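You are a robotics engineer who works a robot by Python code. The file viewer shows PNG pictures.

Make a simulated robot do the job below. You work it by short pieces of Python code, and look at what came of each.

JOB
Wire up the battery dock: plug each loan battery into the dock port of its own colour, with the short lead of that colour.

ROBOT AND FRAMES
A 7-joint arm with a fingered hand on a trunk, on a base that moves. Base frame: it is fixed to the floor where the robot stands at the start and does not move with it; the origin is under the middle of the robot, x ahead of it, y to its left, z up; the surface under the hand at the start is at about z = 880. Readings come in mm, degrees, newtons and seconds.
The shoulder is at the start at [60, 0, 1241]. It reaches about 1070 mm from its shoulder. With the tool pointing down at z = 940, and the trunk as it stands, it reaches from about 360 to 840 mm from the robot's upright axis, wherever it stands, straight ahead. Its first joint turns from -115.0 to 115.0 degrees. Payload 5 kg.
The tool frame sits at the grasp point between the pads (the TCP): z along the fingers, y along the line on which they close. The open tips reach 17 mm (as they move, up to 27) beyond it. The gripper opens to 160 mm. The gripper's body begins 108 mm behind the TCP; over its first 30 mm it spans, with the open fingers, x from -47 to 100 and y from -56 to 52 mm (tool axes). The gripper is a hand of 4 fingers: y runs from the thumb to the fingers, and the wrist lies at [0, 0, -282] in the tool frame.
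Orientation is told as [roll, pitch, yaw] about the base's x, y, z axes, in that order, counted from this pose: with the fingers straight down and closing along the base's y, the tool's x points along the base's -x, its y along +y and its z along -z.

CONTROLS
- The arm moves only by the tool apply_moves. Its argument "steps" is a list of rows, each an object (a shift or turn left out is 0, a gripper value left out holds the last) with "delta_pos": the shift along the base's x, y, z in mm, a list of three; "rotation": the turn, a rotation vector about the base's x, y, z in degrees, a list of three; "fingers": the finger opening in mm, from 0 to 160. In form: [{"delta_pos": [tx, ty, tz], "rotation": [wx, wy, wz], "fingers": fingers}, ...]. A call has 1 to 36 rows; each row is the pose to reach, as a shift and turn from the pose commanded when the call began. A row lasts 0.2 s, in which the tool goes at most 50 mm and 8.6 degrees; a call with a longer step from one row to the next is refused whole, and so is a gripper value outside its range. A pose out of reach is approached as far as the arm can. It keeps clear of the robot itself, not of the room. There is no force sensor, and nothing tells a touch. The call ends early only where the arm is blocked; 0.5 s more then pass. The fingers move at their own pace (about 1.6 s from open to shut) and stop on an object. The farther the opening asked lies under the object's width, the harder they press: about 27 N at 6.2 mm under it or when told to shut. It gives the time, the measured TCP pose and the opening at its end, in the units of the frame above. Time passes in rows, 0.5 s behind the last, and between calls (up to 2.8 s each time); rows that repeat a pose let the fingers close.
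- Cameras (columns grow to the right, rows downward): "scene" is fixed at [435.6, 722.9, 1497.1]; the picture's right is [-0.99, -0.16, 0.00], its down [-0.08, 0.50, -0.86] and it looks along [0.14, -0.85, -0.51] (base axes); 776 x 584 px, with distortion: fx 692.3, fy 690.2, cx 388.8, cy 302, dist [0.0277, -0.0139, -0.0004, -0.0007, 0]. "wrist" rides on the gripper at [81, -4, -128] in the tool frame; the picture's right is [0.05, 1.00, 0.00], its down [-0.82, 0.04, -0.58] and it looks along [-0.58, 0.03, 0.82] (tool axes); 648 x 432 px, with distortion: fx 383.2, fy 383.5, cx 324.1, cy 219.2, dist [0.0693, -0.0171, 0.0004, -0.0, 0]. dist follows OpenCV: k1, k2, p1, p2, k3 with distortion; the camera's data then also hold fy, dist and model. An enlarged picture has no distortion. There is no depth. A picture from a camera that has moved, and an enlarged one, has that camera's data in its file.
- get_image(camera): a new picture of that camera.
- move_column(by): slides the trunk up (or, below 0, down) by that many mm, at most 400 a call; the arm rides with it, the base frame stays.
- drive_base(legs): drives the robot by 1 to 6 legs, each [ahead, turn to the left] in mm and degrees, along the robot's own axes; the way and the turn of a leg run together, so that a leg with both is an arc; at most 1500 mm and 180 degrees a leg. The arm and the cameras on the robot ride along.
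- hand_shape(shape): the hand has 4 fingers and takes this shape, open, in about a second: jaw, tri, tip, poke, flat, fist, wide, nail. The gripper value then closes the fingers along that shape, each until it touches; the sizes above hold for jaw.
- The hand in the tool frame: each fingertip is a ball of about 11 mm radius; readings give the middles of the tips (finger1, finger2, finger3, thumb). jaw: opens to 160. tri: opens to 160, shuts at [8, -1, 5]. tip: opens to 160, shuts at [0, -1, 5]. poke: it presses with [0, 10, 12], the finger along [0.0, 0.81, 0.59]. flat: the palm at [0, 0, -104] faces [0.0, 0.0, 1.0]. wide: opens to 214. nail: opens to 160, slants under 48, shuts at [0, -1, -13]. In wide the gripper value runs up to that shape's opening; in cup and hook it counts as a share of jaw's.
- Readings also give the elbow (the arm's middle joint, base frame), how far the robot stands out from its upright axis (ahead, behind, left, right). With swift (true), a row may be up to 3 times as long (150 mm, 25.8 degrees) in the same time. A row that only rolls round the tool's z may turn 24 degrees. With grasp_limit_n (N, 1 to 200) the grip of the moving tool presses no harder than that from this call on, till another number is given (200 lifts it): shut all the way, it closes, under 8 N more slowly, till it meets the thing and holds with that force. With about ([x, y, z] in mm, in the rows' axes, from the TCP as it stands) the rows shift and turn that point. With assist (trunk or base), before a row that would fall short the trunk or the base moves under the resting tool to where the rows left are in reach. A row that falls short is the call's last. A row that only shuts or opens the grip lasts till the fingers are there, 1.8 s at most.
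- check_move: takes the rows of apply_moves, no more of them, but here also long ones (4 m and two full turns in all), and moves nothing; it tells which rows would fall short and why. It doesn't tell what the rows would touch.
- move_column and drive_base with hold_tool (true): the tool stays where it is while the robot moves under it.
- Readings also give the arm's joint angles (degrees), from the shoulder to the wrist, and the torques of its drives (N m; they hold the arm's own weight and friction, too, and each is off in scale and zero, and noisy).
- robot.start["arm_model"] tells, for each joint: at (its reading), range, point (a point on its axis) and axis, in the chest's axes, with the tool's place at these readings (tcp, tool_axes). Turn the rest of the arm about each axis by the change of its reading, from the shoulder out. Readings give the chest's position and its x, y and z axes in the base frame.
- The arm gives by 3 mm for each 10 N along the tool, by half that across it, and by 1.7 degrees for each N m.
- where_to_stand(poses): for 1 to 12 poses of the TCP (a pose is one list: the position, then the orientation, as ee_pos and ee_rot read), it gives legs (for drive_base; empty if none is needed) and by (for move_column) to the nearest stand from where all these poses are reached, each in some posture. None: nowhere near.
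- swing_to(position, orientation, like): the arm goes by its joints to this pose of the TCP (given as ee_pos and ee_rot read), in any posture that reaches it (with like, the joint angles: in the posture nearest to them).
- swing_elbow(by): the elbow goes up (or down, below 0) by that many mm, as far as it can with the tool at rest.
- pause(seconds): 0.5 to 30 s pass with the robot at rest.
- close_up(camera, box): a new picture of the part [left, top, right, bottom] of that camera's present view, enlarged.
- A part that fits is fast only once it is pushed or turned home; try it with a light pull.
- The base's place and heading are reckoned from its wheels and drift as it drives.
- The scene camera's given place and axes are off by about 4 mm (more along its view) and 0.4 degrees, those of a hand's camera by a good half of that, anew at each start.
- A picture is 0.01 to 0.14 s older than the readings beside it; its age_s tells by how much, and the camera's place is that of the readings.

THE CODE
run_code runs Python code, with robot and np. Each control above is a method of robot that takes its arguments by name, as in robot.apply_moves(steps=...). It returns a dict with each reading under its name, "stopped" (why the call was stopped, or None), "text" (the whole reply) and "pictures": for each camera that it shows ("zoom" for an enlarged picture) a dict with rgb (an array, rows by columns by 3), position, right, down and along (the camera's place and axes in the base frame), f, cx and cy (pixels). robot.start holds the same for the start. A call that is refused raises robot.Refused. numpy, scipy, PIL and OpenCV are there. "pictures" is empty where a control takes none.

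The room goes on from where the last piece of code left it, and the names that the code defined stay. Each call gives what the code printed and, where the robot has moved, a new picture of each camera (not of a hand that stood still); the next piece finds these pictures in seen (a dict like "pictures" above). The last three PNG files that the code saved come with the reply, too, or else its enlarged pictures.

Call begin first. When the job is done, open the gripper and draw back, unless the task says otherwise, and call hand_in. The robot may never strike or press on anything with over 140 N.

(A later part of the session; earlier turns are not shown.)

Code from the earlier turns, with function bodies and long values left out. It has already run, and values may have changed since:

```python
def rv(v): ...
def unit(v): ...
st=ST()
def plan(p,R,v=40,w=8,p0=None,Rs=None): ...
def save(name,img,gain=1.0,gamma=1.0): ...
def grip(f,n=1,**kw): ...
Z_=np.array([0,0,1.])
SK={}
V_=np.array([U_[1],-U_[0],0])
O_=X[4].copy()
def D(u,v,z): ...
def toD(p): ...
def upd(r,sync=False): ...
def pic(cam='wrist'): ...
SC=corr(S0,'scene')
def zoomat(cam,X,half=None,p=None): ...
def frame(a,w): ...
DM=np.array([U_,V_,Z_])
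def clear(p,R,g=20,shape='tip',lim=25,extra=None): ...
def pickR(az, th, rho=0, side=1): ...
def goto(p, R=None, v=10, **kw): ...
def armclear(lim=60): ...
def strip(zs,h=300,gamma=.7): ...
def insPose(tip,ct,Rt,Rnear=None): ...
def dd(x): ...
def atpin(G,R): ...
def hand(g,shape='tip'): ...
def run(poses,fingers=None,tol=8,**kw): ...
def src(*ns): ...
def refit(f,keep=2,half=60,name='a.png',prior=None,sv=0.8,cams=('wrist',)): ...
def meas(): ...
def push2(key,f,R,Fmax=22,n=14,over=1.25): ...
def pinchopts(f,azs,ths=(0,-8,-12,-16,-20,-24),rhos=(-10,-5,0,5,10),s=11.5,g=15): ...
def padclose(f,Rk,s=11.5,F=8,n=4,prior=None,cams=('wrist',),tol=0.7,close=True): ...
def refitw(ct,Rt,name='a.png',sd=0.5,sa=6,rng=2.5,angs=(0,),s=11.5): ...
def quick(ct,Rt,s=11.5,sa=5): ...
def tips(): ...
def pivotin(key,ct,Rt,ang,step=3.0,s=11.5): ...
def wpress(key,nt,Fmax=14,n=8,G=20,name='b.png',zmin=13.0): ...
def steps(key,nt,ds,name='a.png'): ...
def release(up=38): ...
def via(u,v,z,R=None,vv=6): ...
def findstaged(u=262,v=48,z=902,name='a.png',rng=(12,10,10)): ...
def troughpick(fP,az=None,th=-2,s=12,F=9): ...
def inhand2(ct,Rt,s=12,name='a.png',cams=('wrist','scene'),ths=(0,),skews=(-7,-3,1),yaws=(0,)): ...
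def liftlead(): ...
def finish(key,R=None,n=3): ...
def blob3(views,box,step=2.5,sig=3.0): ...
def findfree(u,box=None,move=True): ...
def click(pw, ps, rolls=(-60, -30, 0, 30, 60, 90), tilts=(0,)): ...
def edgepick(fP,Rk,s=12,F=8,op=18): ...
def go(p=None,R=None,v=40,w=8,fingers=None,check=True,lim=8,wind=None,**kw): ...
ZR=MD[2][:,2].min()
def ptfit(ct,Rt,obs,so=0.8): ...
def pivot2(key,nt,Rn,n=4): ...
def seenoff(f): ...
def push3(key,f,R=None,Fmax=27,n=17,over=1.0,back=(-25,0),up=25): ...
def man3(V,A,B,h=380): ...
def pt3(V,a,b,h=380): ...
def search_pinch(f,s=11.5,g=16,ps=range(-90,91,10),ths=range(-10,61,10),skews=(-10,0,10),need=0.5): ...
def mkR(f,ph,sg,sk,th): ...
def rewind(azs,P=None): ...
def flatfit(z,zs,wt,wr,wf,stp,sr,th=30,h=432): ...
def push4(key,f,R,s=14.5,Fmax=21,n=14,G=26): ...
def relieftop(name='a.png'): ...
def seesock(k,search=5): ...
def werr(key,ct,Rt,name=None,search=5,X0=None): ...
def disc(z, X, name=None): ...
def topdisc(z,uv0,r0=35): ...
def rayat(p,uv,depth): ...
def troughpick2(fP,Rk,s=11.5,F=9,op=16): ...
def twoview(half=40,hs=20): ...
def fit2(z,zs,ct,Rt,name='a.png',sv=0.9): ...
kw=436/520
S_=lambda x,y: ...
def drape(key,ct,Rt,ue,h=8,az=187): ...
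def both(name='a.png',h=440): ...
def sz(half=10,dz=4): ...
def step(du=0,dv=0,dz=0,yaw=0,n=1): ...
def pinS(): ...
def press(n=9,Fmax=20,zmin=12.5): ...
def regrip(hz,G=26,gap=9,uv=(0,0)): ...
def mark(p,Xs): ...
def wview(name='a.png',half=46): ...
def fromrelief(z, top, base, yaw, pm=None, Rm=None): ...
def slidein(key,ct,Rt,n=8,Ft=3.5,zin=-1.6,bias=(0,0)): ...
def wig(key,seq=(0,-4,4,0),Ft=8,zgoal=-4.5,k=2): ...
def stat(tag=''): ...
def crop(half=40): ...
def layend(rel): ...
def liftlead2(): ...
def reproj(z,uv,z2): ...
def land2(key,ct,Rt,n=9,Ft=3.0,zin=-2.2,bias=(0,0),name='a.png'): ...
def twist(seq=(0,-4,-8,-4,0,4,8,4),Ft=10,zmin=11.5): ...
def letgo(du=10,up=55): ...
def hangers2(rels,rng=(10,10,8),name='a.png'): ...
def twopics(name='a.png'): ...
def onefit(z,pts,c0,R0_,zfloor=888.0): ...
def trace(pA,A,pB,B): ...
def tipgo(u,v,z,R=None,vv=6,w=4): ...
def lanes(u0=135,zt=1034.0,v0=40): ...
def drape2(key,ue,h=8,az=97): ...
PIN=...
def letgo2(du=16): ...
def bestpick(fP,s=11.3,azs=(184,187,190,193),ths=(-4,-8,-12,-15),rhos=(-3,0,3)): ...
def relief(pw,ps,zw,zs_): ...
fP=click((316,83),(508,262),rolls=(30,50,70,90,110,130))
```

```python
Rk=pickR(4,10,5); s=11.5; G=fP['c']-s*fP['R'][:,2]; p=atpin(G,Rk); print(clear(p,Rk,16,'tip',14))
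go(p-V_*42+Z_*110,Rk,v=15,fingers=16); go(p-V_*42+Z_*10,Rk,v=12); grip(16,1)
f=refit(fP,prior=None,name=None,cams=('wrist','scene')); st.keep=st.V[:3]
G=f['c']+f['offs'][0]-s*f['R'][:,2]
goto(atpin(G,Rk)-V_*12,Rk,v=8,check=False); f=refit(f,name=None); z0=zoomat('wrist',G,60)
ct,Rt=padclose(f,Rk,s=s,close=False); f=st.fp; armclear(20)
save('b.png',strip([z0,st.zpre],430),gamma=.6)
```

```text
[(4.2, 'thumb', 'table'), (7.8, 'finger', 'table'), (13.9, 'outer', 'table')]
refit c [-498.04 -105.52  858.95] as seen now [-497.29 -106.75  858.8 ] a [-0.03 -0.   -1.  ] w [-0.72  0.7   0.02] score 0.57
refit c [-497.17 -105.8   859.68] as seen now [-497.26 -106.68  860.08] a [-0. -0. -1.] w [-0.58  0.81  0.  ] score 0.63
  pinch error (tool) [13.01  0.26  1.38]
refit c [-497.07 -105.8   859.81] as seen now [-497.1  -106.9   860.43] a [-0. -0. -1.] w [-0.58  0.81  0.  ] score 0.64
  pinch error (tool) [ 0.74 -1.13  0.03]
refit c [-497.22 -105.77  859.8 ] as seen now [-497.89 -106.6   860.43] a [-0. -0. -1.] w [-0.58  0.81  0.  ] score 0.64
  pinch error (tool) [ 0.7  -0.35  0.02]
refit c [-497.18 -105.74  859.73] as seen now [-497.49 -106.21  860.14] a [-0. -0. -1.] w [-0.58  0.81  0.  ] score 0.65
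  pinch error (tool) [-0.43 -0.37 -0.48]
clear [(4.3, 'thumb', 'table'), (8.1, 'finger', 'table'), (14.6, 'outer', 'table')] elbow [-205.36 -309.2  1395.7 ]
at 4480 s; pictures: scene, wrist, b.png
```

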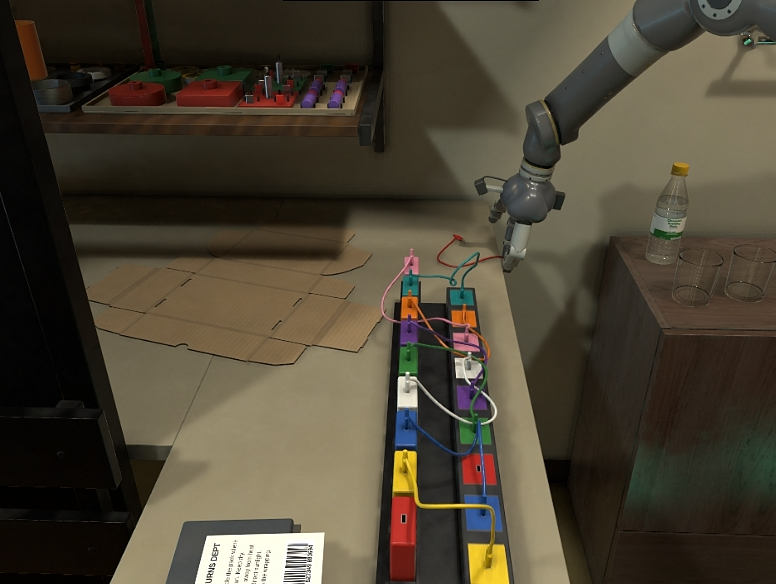

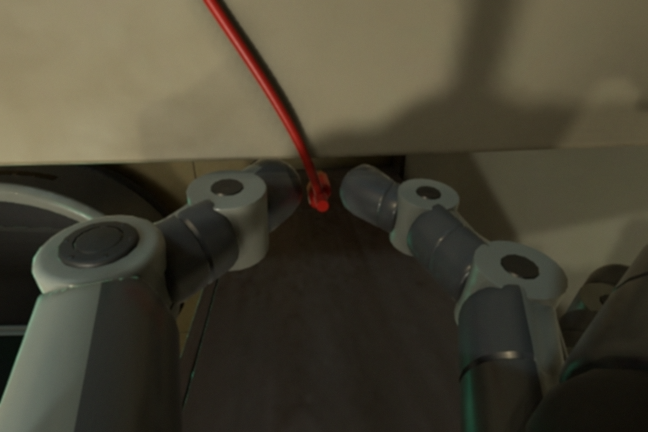

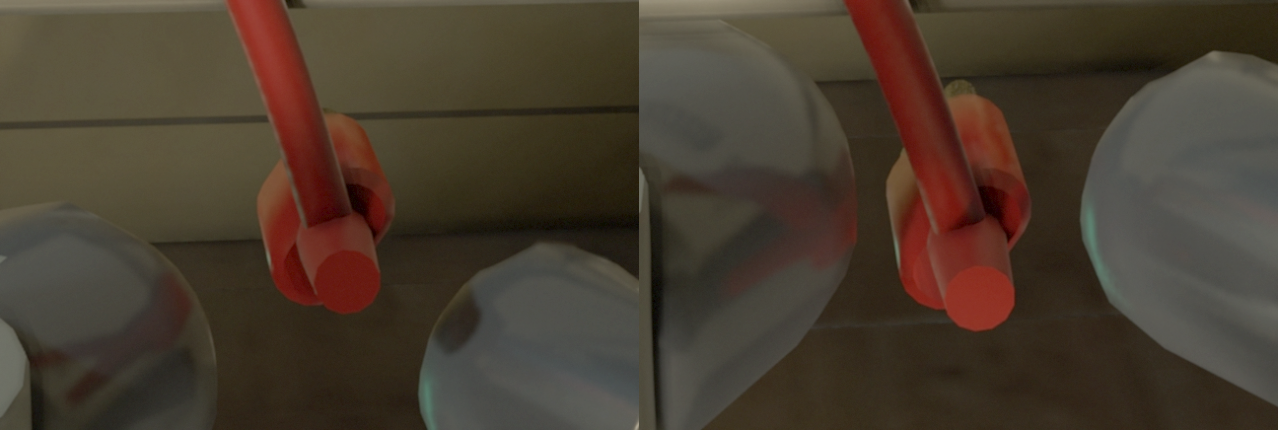

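```python
p0=st.p.copy(); y=unit(Rk[:,1]*[1,1,0]); ims=[]
for d in (4,6,7.5):
    run(plan(p0-y*d,Rk,v=2)); ims.append(zoomat('wrist',G,54))
run(plan(p0,Rk,v=2)); upd(robot.pause(seconds=1)); ims.append(zoomat('wrist',G,54))
save('b.png',strip(ims,300),gamma=.6)
```

```text
at 4486 s; pictures: scene, wrist, b.png
```

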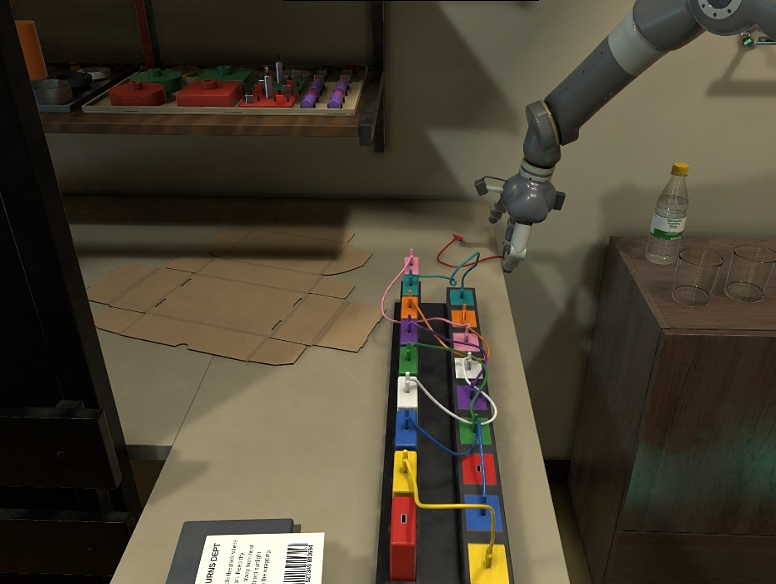

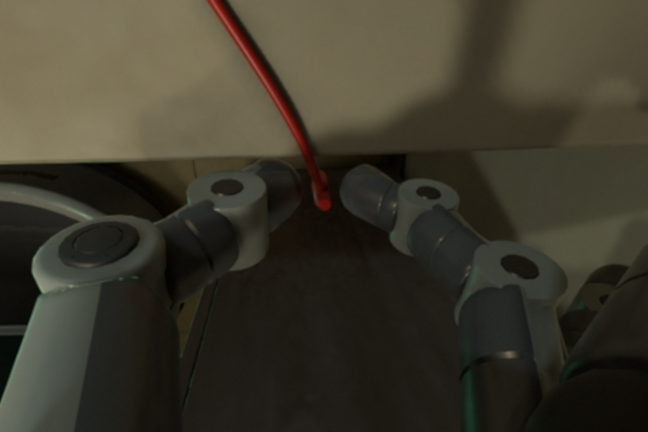

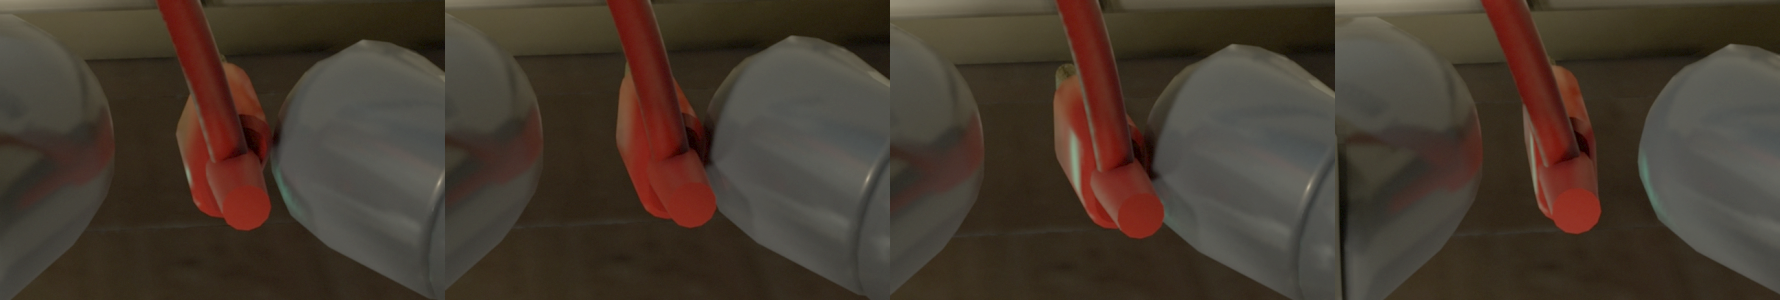

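```python
pm,Rm=meas(); print(Rm.T@(f['c']+f['offs'][0]-pm), PIN)
r=grip(0,2,grasp_limit_n=10); print('gap',r['finger_gap'],r['fingertips'])
z=zoomat('wrist',G,54); st.keep=None
run(plan(st.p-V_*6+Z_*14,st.R,v=4)); z2=zoomat('wrist',meas()[0]+st.R@[0,-1,6.5],50)
save('b.png',strip([z,z2],430),gamma=.6)
Rt=frame(Rm.T@(-Z_),np.array([1,0,0.])); ct=Rm.T@(f['c']+f['offs'][0]-pm); print(ct,Rt[:,2])
```

```text
[-1.65 -1.46 16.31] [ 0. -1.  5.]
gap 2.9 [[29.7, 105.8, -1.9], [-0.2, 10.2, 5.9], [-30.1, 109.1, -2.3], [-0.3, -14.1, 4.2]]
[-1.65 -1.46 16.31] [-0.17 -0.09  0.98]
at 4489 s; pictures: scene, wrist, b.png
```

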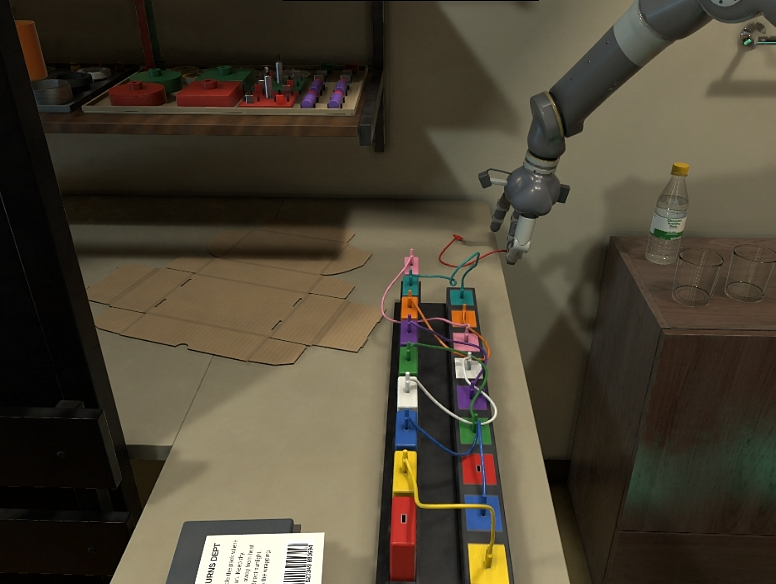

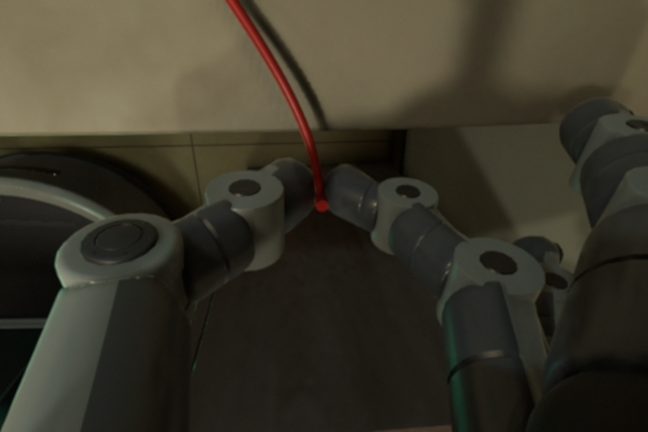

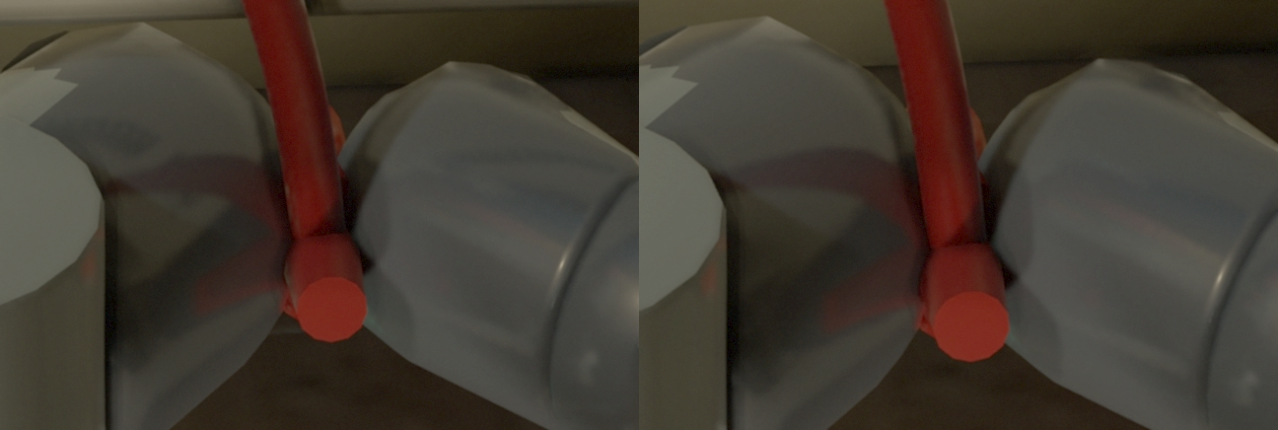

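```python
Rc=pickR(4,6,0)
go(D(-505,-105,930),v=6,check=False); go(D(-490,-60,1040),Rc,v=12); go(D(-420,-38,1105),v=10); go(D(-360,-35,1120),v=7); a=zoomat('scene',D(-420,-15,890),50); go(D(-358,-35,1165),v=4); go(D(-370,-50,1200),v=8); upd(robot.pause(seconds=2))
b=zoomat('scene',D(-370,-30,950),50); print(st.last['finger_gap']); save('b.png',strip([a,b],430),gamma=.6)
```

```text
2.7
at 4510 s; pictures: scene, wrist, b.png
```

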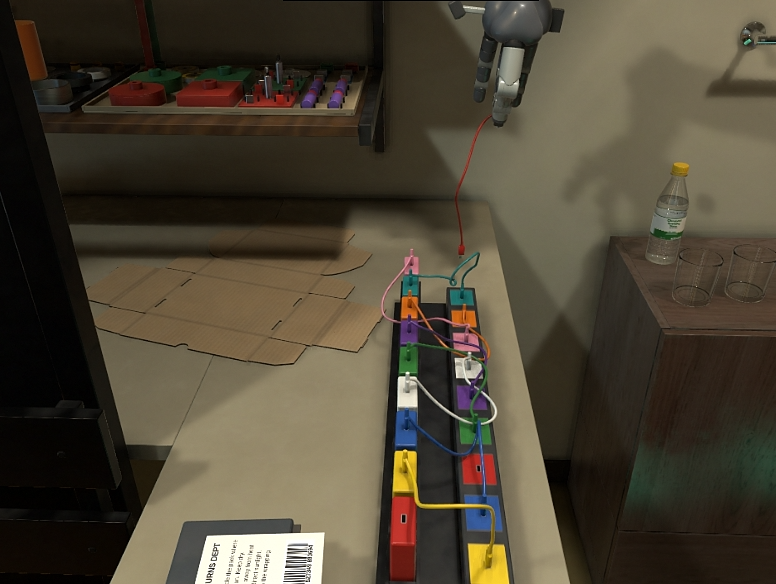

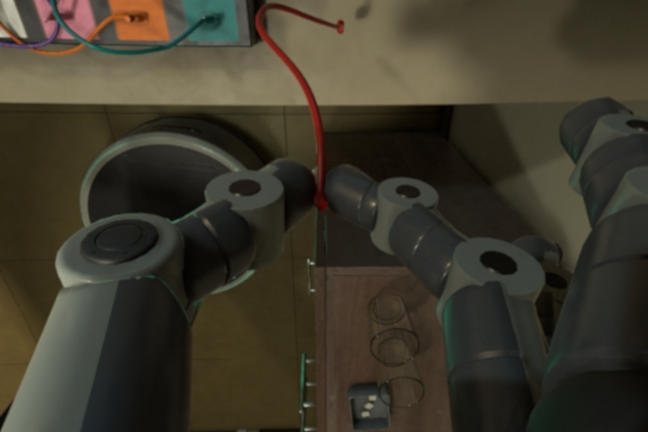

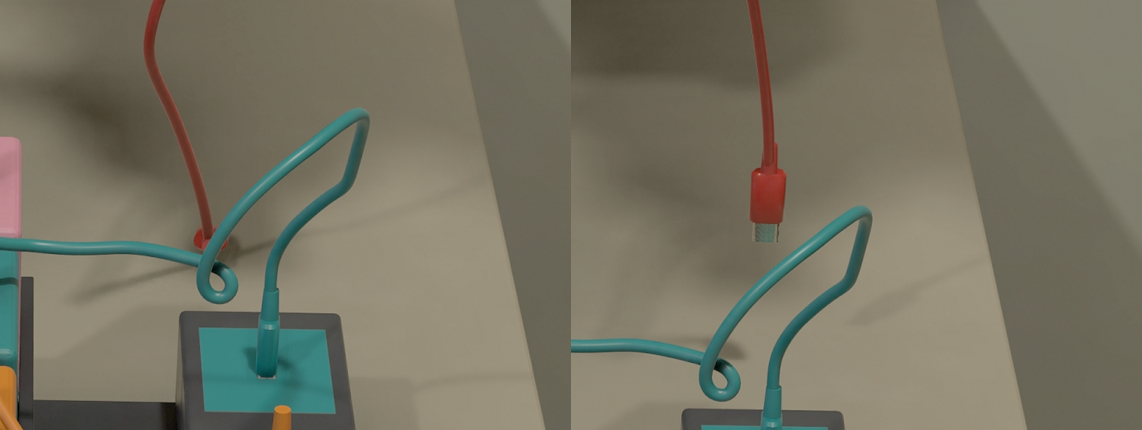

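```python
go(D(-360,-180,1200),v=10); go(D(-100,-170,1180),pickR(60,0,0),v=14,w=5); go(D(60,-150,1130),pickR(120,0,0),v=14,w=5); upd(robot.pause(seconds=2)); armclear(); print(st.last['joint angles'],st.last['finger_gap'])
z,zs=twopics(); print(kw, S_(0,0), z['rgb'].shape, zs['rgb'].shape); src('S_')
```

```text
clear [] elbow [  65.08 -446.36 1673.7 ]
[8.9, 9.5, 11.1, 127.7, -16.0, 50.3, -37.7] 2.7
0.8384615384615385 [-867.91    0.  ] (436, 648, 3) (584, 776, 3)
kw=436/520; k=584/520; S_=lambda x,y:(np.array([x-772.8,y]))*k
at 4527 s; pictures: scene, wrist, a.png
```

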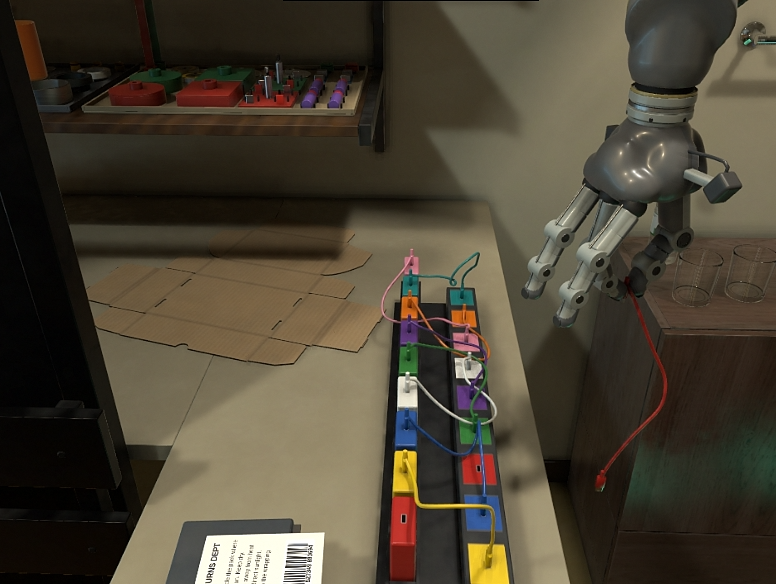

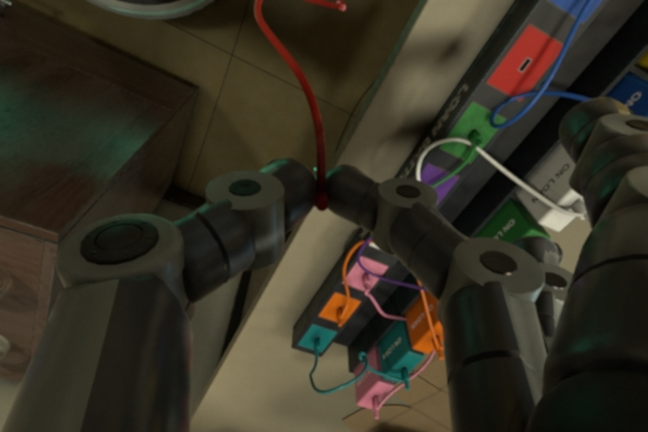

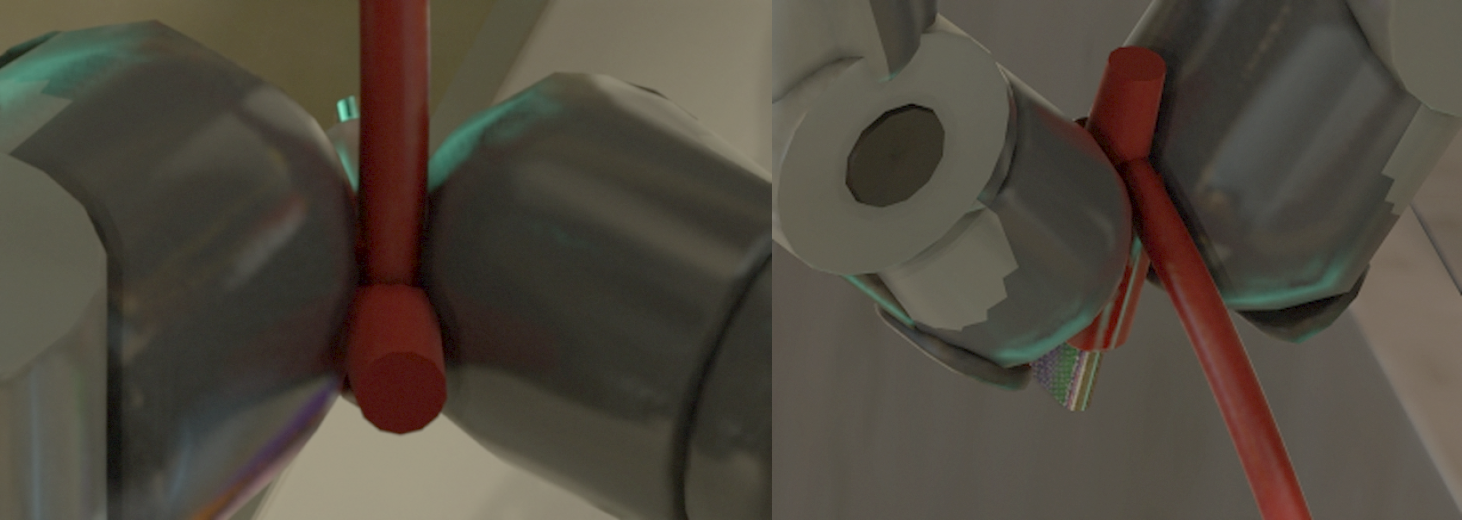

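```python
obs=[(z,np.array([0,0,ZR]),np.array([402,393])*kw),(z,np.array([3.9,0,7.1]),np.array([354,98])*kw),(zs,np.array([0,0,ZR]),S_(1137,62)),(zs,np.array([3.9,0,7.1]),S_(1079,408))]
ct,Rt=ptfit(np.array([-1,-1.5,16.5]),frame(unit([-0.1,-0.05,1]),[1,0,0]),obs)
ct2,Rt2=fit2(z,zs,ct,Rt)
```

```text
in hand [-2.53 -2.24 16.68] theta -9.3 skew -4.3 w [ 0.99 -0.01  0.16] res [-0.12 -0.05  0.17  0.08 -0.13  0.08  0.17 -0.08] [ 1.05 -0.09 -0.02]
in hand [-3.3  -2.64 18.05] theta -9.4 skew -3.6 w [0.99 0.03 0.16] score 0.56 [ 0.56 -0.67  0.52] pads [  1.14   0.25 -13.46]
at 4527 s; pictures: a.png
```

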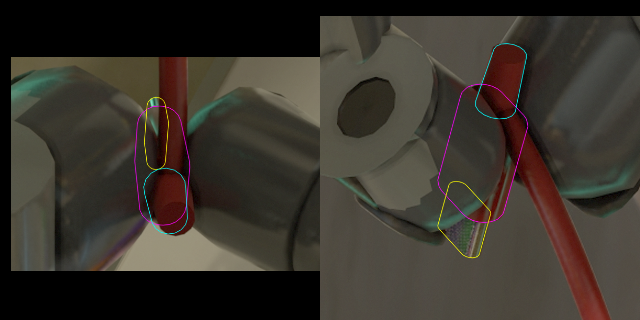

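```python
ct=(ct+ct2)/2; a=unit(Rt[:,2]+Rt2[:,2]); Rt=frame(a,[1,0.02,0]); key='Bred'; st.nb=None
pI,RI=insPose(SK[key]+Z_*6,ct,Rt,pickR(97,0,0)); print(toD(SK[key]),toD(pI),dd(RI[:,1]),dd(RI[:,2]),clear(pI-Z_*11,RI,7,'tip',25))
YA=np.array([(198,84,998),(225,78,1000),(254,72,1006),(280,71,1020),(298,60,1037),(305,40,1045),(298,18,1038),(284,5,1019),(272,0,980),(264,0,940)],float)
t=np.linspace(0,len(YA)-1,60); YAs=np.c_[[np.interp(t,range(len(YA)),YA[:,i]) for i in range(3)]].T
def ydist(p,R):
    H=hand(3,'tip'); out={}
    for k_,S in H.items():
        P=(p+S[:,:3]@R.T-O_)@DM.T; d=np.linalg.norm(P[:,None]-YAs[None],axis=2)-S[:,3][:,None]-1.8; i=np.unravel_index(d.argmin(),d.shape); out[k_]=(round(float(d.min())),YAs[i[1]].round().tolist())
    return {k_:v for k_,v in out.items() if v[0]<25}
R2=rv(Z_*23)@RI
for (u,v,dz,R_) in [(335,-120,14,R2),(335,-60,10,R2),(335,-20,8,R2),(335,20,6,R2),(335,60,4,R2),(330,95,2,R2),(305,97,0,RI),(285,97,0,RI),(264,95,0,RI),(264,84,0,RI)]:
    p=D(u,v,987.2+dz)-R_@(ct+7.2*Rt[:,2]); print(u,v,ydist(p,R_),clear(p,R_,3,'tip',20))
```

```text
[264.   84.  981.2] [ 264.06   85.22 1012.13] [0.01 1.   0.07] [ 0.16  0.07 -0.98] [(2.9, 'thumb', 'bats'), (4.7, 'finger', 'bats')]
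335 -120 {} []
335 -60 {'outer': (21, [305.0, 39.0, 1045.0])} []
335 -20 {} []
335 20 {'thumb': (17, [297.0, 17.0, 1036.0])} []
335 60 {'thumb': (-1, [303.0, 33.0, 1043.0])} []
330 95 {'thumb': (-3, [300.0, 55.0, 1039.0])} []
305 97 {'thumb': (-11, [299.0, 58.0, 1038.0])} [(16.1, 'thumb', 'bats')]
285 97 {'thumb': (-9, [281.0, 70.0, 1021.0])} [(14.1, 'thumb', 'bats'), (18.5, 'finger', 'bats')]
264 95 {'thumb': (-6, [265.0, 72.0, 1012.0])} [(14.1, 'thumb', 'bats'), (17.6, 'finger', 'bats')]
264 84 {'thumb': (-10, [265.0, 72.0, 1012.0]), 'finger': (14, [261.0, 72.0, 1010.0])} [(14.1, 'thumb', 'bats'), (15.5, 'finger', 'bats')]
at 4527 s; pictures: none, as the robot has not moved
```

```python
go(D(335,-180,1160),R2,v=14,w=5); upd(robot.pause(seconds=1)); go(D(335,-180,1030),v=10); upd(robot.pause(seconds=1.5)); a=pic('wrist'); print(st.last['joint angles'])
tipgo(337,-90,999,R2,vv=7); tipgo(337,0,993,R2,vv=7); upd(robot.pause(seconds=0.5)); armclear(); print(st.last['finger_gap']); save('b.png',a['rgb'],gamma=.6)
```

```text
[-13.4, 25.5, 22.7, 127.5, -8.5, 27.7, -1.4]
clear [(56.6, 'outer', 'bats')] elbow [ 133.34 -262.27 1551.2 ]
2.9
at 4547 s; pictures: scene, wrist, b.png
```

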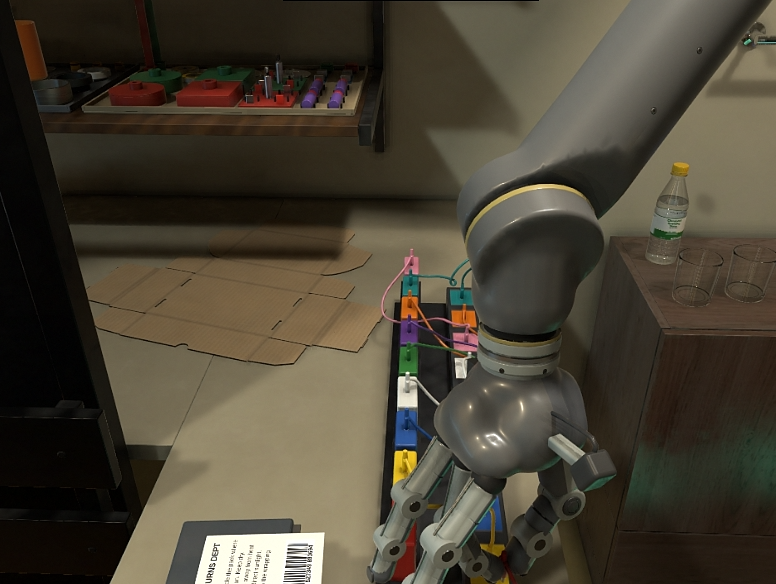

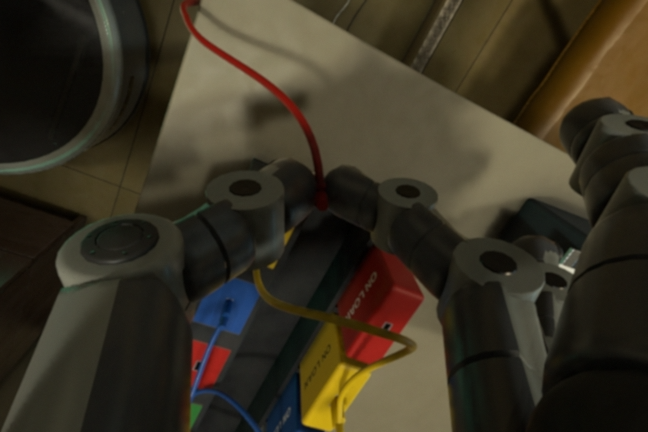

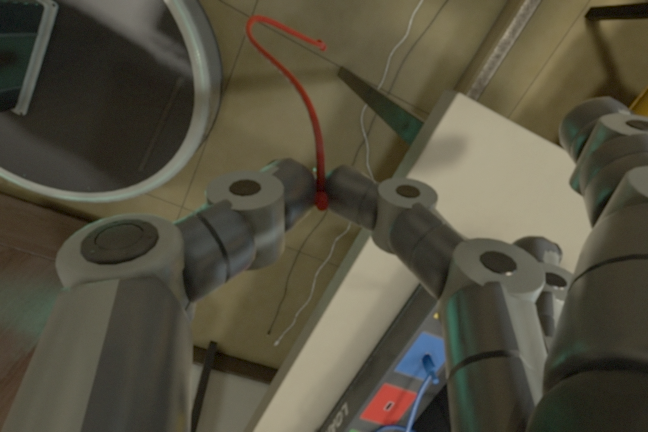

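```python
tipgo(332,50,991,rv(Z_*12)@RI,vv=6); a=pic('wrist'); tipgo(322,93,989,RI,vv=6); b=pic('wrist'); tipgo(290,96,988,RI,vv=5); upd(robot.pause(seconds=0.5)); armclear(30); print(st.last['finger_gap'])
zs=zoomat('scene',D(270,70,1000),90)
save('b.png',strip([a,b],400),gamma=.6); save('c.png',zs['rgb'],gamma=.6)
```

```text
clear [(15.0, 'thumb', 'bats'), (18.5, 'finger', 'bats')] elbow [ 133.09 -227.73 1514.5 ]
2.9
at 4556 s; pictures: scene, wrist, b.png, c.png
```

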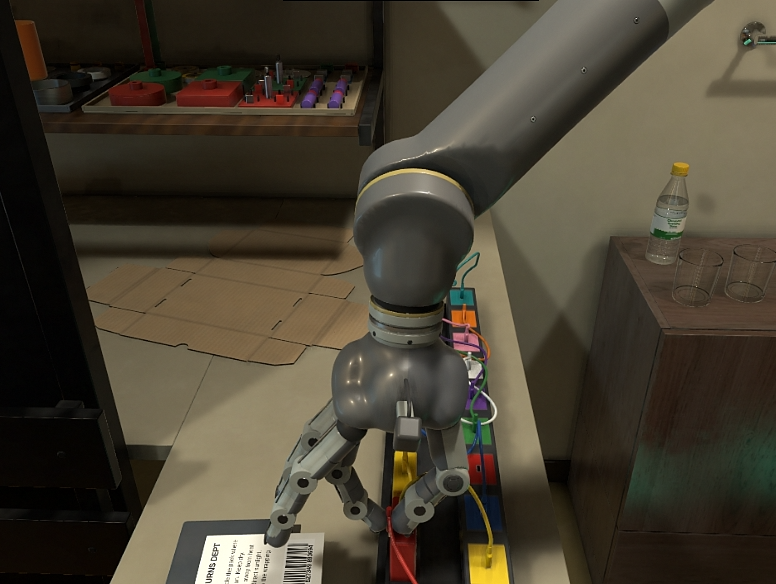

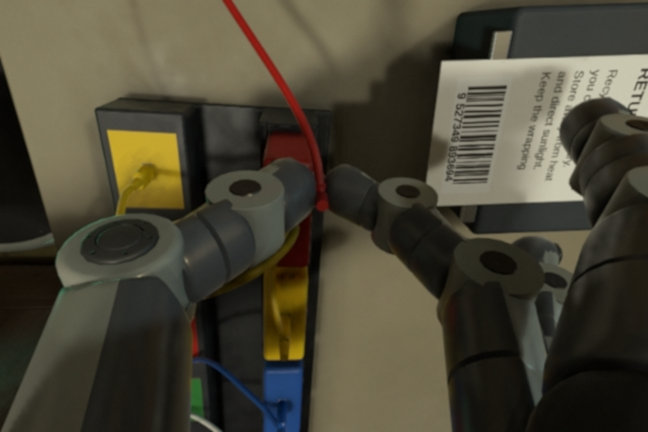

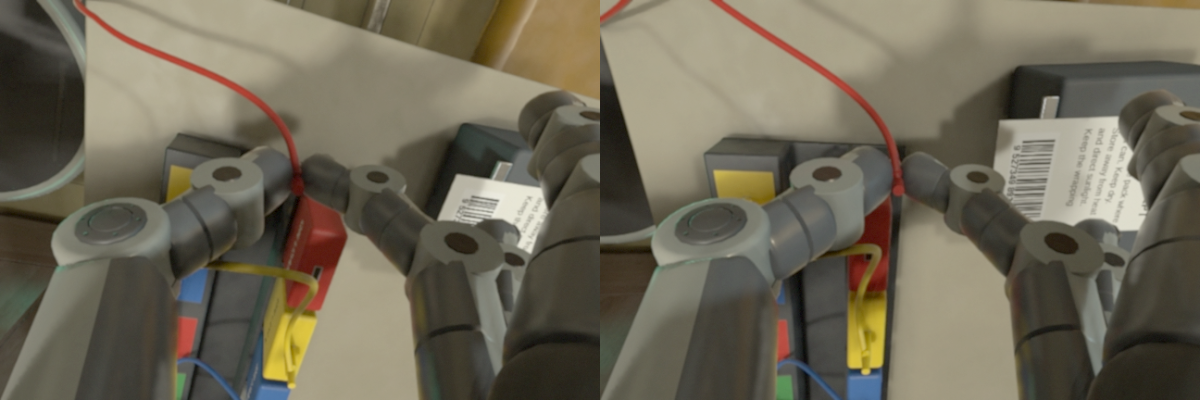

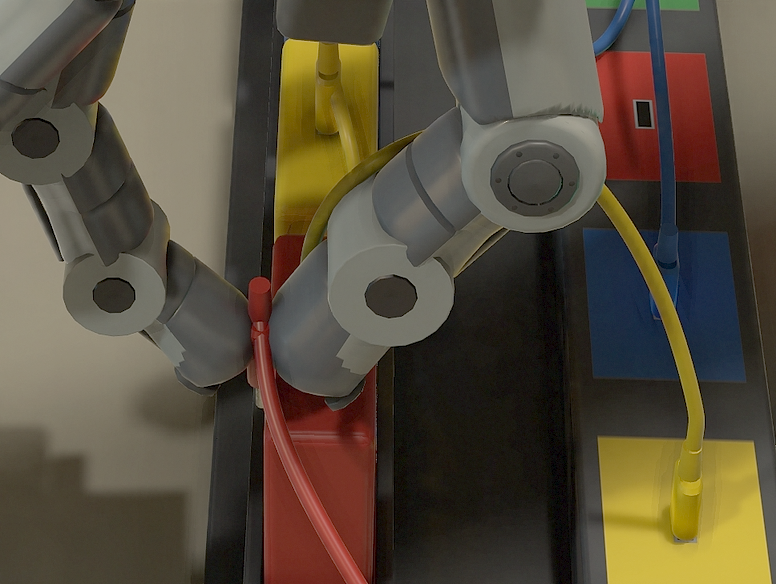

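```python
tipgo(268,93,987.5,RI,vv=4); tipgo(264,84,986.5,RI,vv=3); upd(robot.pause(seconds=0.7)); st.ref=st.last
e,s_,X=werr(key,ct,Rt); print(dd(e),s_,dd(X-SK[key])); both()
zs=zoomat('scene',D(250,70,1000),80); save('c.png',zs['rgb'],gamma=.6)
```

```text
[-0.34  0.8   6.3 ] 1.020029067993164 [-0.3 -0.9  0. ]
at 4559 s; pictures: scene, wrist, a.png, c.png
```

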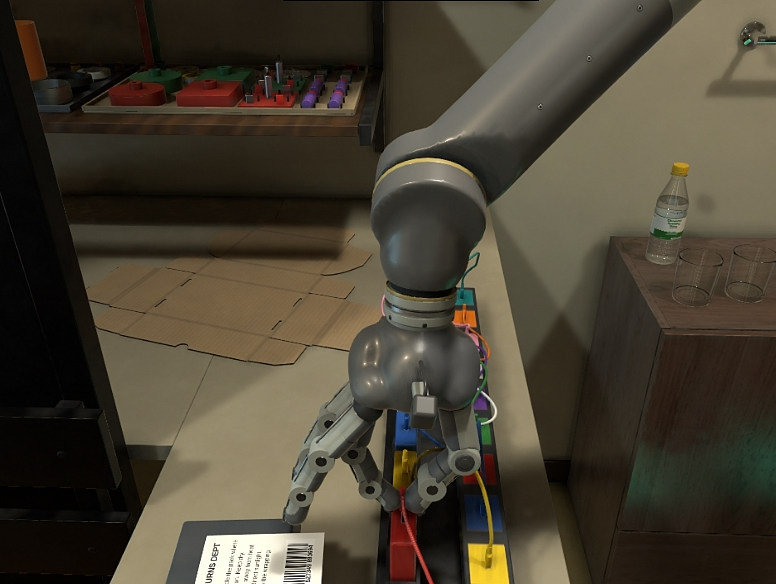

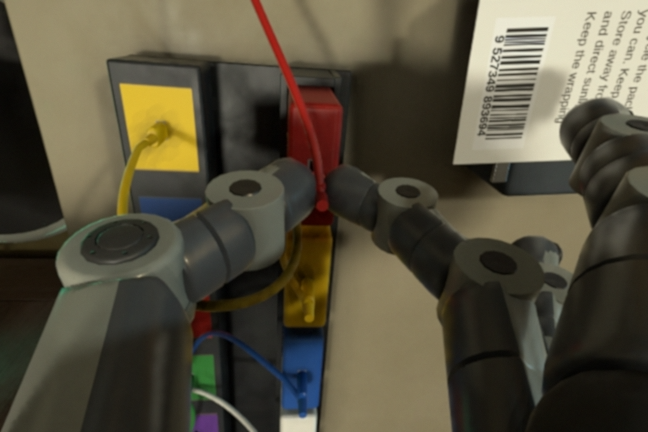

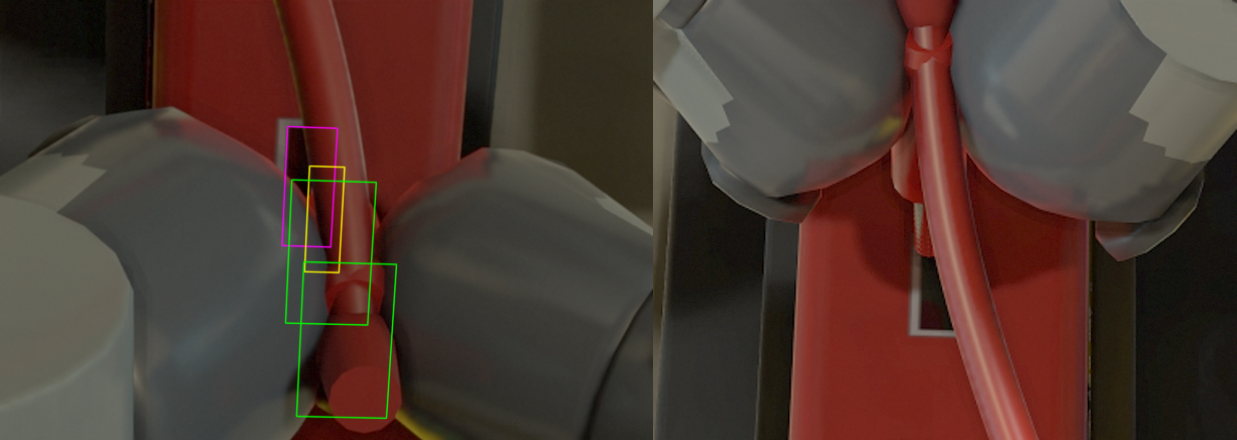

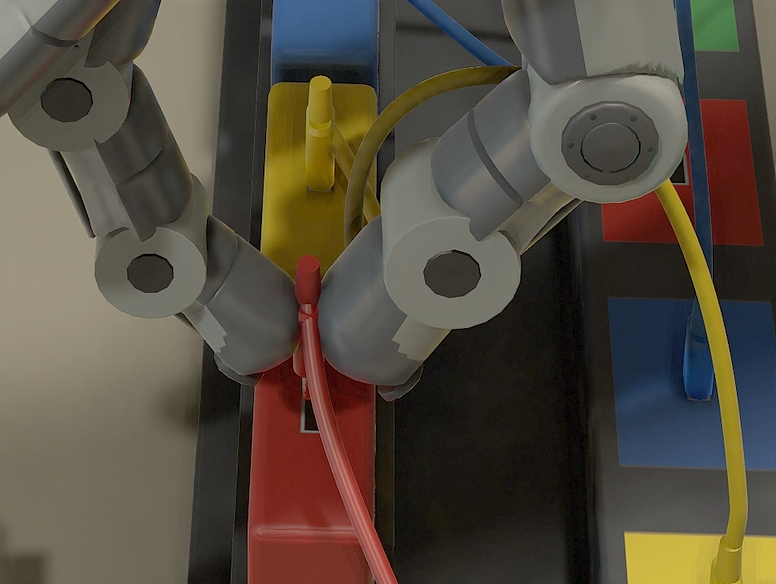

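```python
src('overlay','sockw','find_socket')
print(toD(SC['position']))
zs=zoomat('scene',SK[key]+Z_*4,10); zw=zoomat('wrist',SK[key]+Z_*4,30)
save('a.png',strip([zw,zs],560),gamma=.5); print(zw['rgb'].shape,zs['rgb'].shape)
```

```text
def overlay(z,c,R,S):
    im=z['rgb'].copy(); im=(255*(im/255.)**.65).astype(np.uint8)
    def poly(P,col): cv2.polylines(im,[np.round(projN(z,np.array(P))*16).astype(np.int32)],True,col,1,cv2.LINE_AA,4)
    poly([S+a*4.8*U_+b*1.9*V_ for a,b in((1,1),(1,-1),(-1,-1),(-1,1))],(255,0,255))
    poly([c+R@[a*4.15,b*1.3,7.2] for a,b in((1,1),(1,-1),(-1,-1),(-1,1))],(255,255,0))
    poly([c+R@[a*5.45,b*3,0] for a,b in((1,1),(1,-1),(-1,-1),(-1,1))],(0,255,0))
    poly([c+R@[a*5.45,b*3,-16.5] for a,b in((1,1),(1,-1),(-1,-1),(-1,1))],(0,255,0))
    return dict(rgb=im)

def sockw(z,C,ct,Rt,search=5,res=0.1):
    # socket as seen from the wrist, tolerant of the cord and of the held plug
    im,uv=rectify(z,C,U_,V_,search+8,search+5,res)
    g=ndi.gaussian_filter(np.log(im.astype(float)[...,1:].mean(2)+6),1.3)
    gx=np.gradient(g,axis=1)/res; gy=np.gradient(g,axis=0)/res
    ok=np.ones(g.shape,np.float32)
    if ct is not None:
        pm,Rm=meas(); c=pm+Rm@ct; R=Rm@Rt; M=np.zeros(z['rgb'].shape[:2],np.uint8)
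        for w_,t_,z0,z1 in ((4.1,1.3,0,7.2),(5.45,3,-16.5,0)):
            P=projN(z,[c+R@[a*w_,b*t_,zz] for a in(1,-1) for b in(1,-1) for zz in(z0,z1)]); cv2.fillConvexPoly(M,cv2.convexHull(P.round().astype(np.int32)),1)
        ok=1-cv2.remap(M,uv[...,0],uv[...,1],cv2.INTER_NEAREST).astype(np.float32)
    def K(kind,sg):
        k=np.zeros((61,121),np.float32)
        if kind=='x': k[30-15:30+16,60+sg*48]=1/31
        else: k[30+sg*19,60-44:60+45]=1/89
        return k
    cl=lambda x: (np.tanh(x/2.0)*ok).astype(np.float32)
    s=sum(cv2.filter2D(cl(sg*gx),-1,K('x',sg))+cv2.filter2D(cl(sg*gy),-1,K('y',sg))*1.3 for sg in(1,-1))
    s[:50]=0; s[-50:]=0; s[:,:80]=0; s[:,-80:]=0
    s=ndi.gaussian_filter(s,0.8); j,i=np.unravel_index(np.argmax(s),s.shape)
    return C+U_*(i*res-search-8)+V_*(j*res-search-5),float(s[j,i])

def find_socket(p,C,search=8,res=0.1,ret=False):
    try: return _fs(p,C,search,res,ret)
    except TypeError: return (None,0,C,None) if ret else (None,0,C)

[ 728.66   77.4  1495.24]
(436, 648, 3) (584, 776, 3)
at 4559 s; pictures: a.png
```

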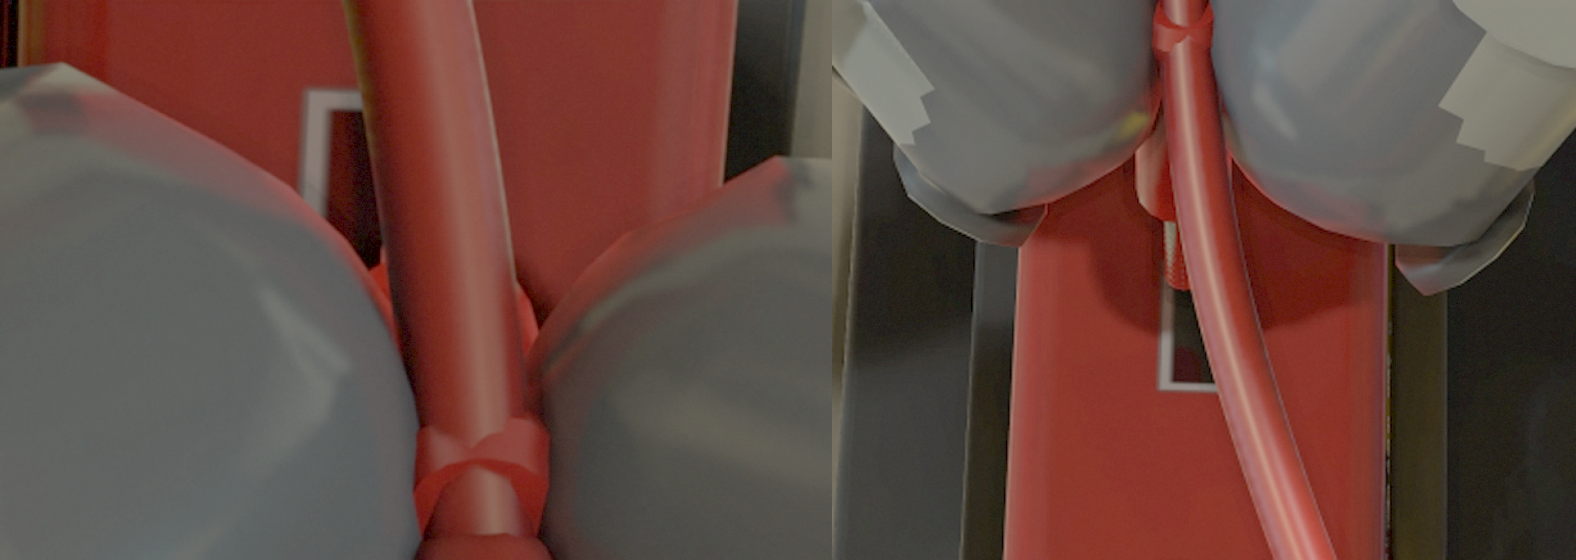

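```python
def onz(p,x,y,zz):
    d=p['along']+p['right']*(x-p['cx'])/p['f']+p['down']*(y-p['cy'])/p['f']; return p['position']+d*(zz-p['position'][2])/d[2]
pm,Rm=meas(); tip=pm+Rm@(ct+7.2*Rt[:,2]); print('tip',toD(tip))
ks=584/560; kw_=436/560; x0=648/436*560
print('wrist inner corner -> centre',toD(onz(zw,331*kw_,110*kw_,981.2))+[-4.8,1.9,0])
print('scene inner corner -> centre',toD(onz(zs,(1172-x0)*ks,383*ks,981.2))+[-4.8,-1.9,0])
print('scene tip',toD(onz(zs,(1165-x0)*ks,283*ks,tip[2]))+[-3.0,-1.3,0],toD(onz(zs,(1180-x0)*ks,291*ks,tip[2]))+[-4.15,0,0])
```

```text
tip [263.36  83.9  987.5 ]
wrist inner corner -> centre [263.6   83.25 981.2 ]
scene inner corner -> centre [264.02  83.72 981.2 ]
scene tip [263.33  84.87 987.5 ] [262.8  85.2 987.5]
at 4559 s; pictures: none, as the robot has not moved
```

```python
ims=[]
step(0.6,-1.1,-3,n=2); ims.append(sz()); step(0,0,-1.8,n=2); ims.append(sz())
save('a.png',np.hstack(ims).astype(np.uint8),gamma=1)
```

```text
tip-S [-0.2 -0.7  2.9] F [ 0.3  0.7 -0.7] 2.9
  tip-S [ 0.6 -0.7  1.7] F [-0.1  0.  -0.3] 2.9
at 4560 s; pictures: scene, wrist, a.png
```

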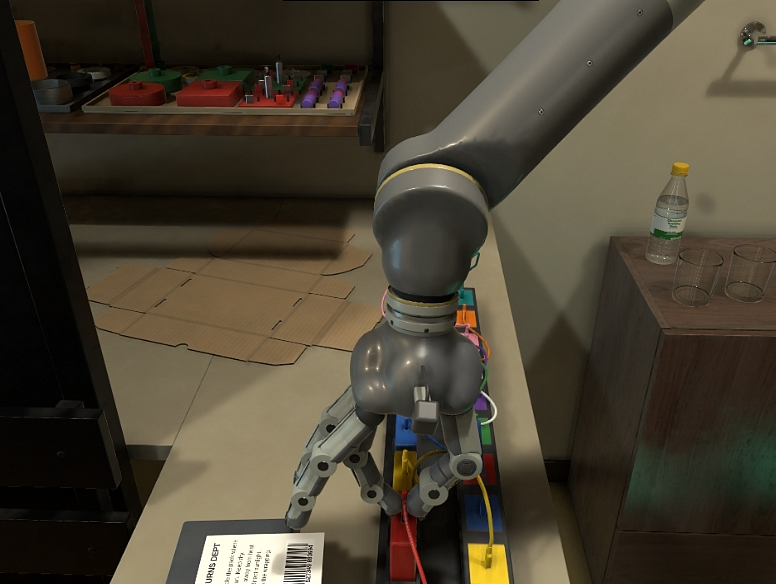

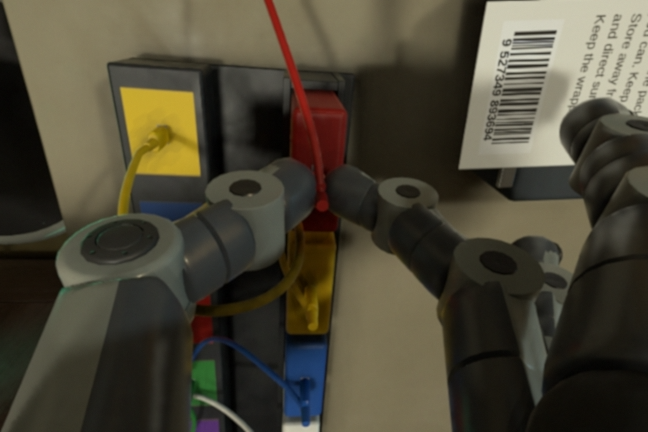

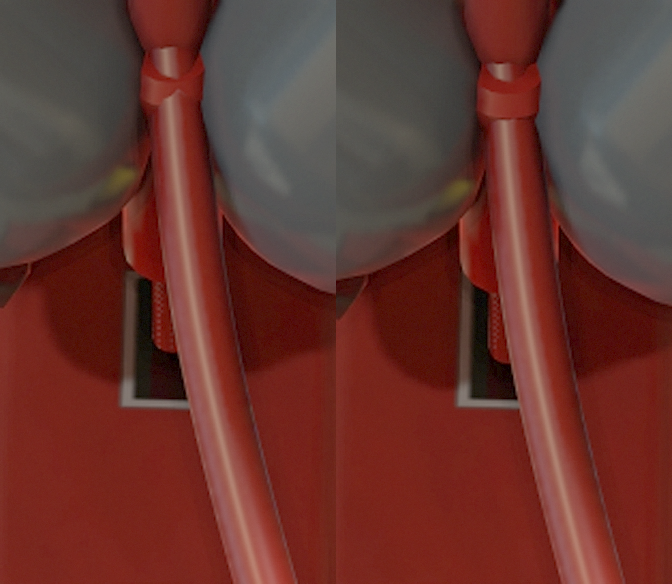

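```python
ims=[]
e,F=step(0.1,0.3,-1.5,n=2); ims.append(sz())
for i in range(3):
    e,F=step(0,0,-1.2,n=2); ims.append(sz())
    if F[2]>5: break
save('a.png',np.hstack(ims).astype(np.uint8),gamma=1)
```

```text
tip-S [-0.5 -0.7 -0.8] F [ 0.2  0.9 -0.4] 2.9
  tip-S [-0.6 -1.5 -1.4] F [0.1 0.6 0.2] 2.9
  tip-S [-0.5 -1.5 -1.9] F [-0.1  0.4  1.2] 2.9
  tip-S [-0.2 -0.6 -2.3] F [-0.3 -0.2  2.9] 2.9
at 4562 s; pictures: scene, wrist, a.png
```

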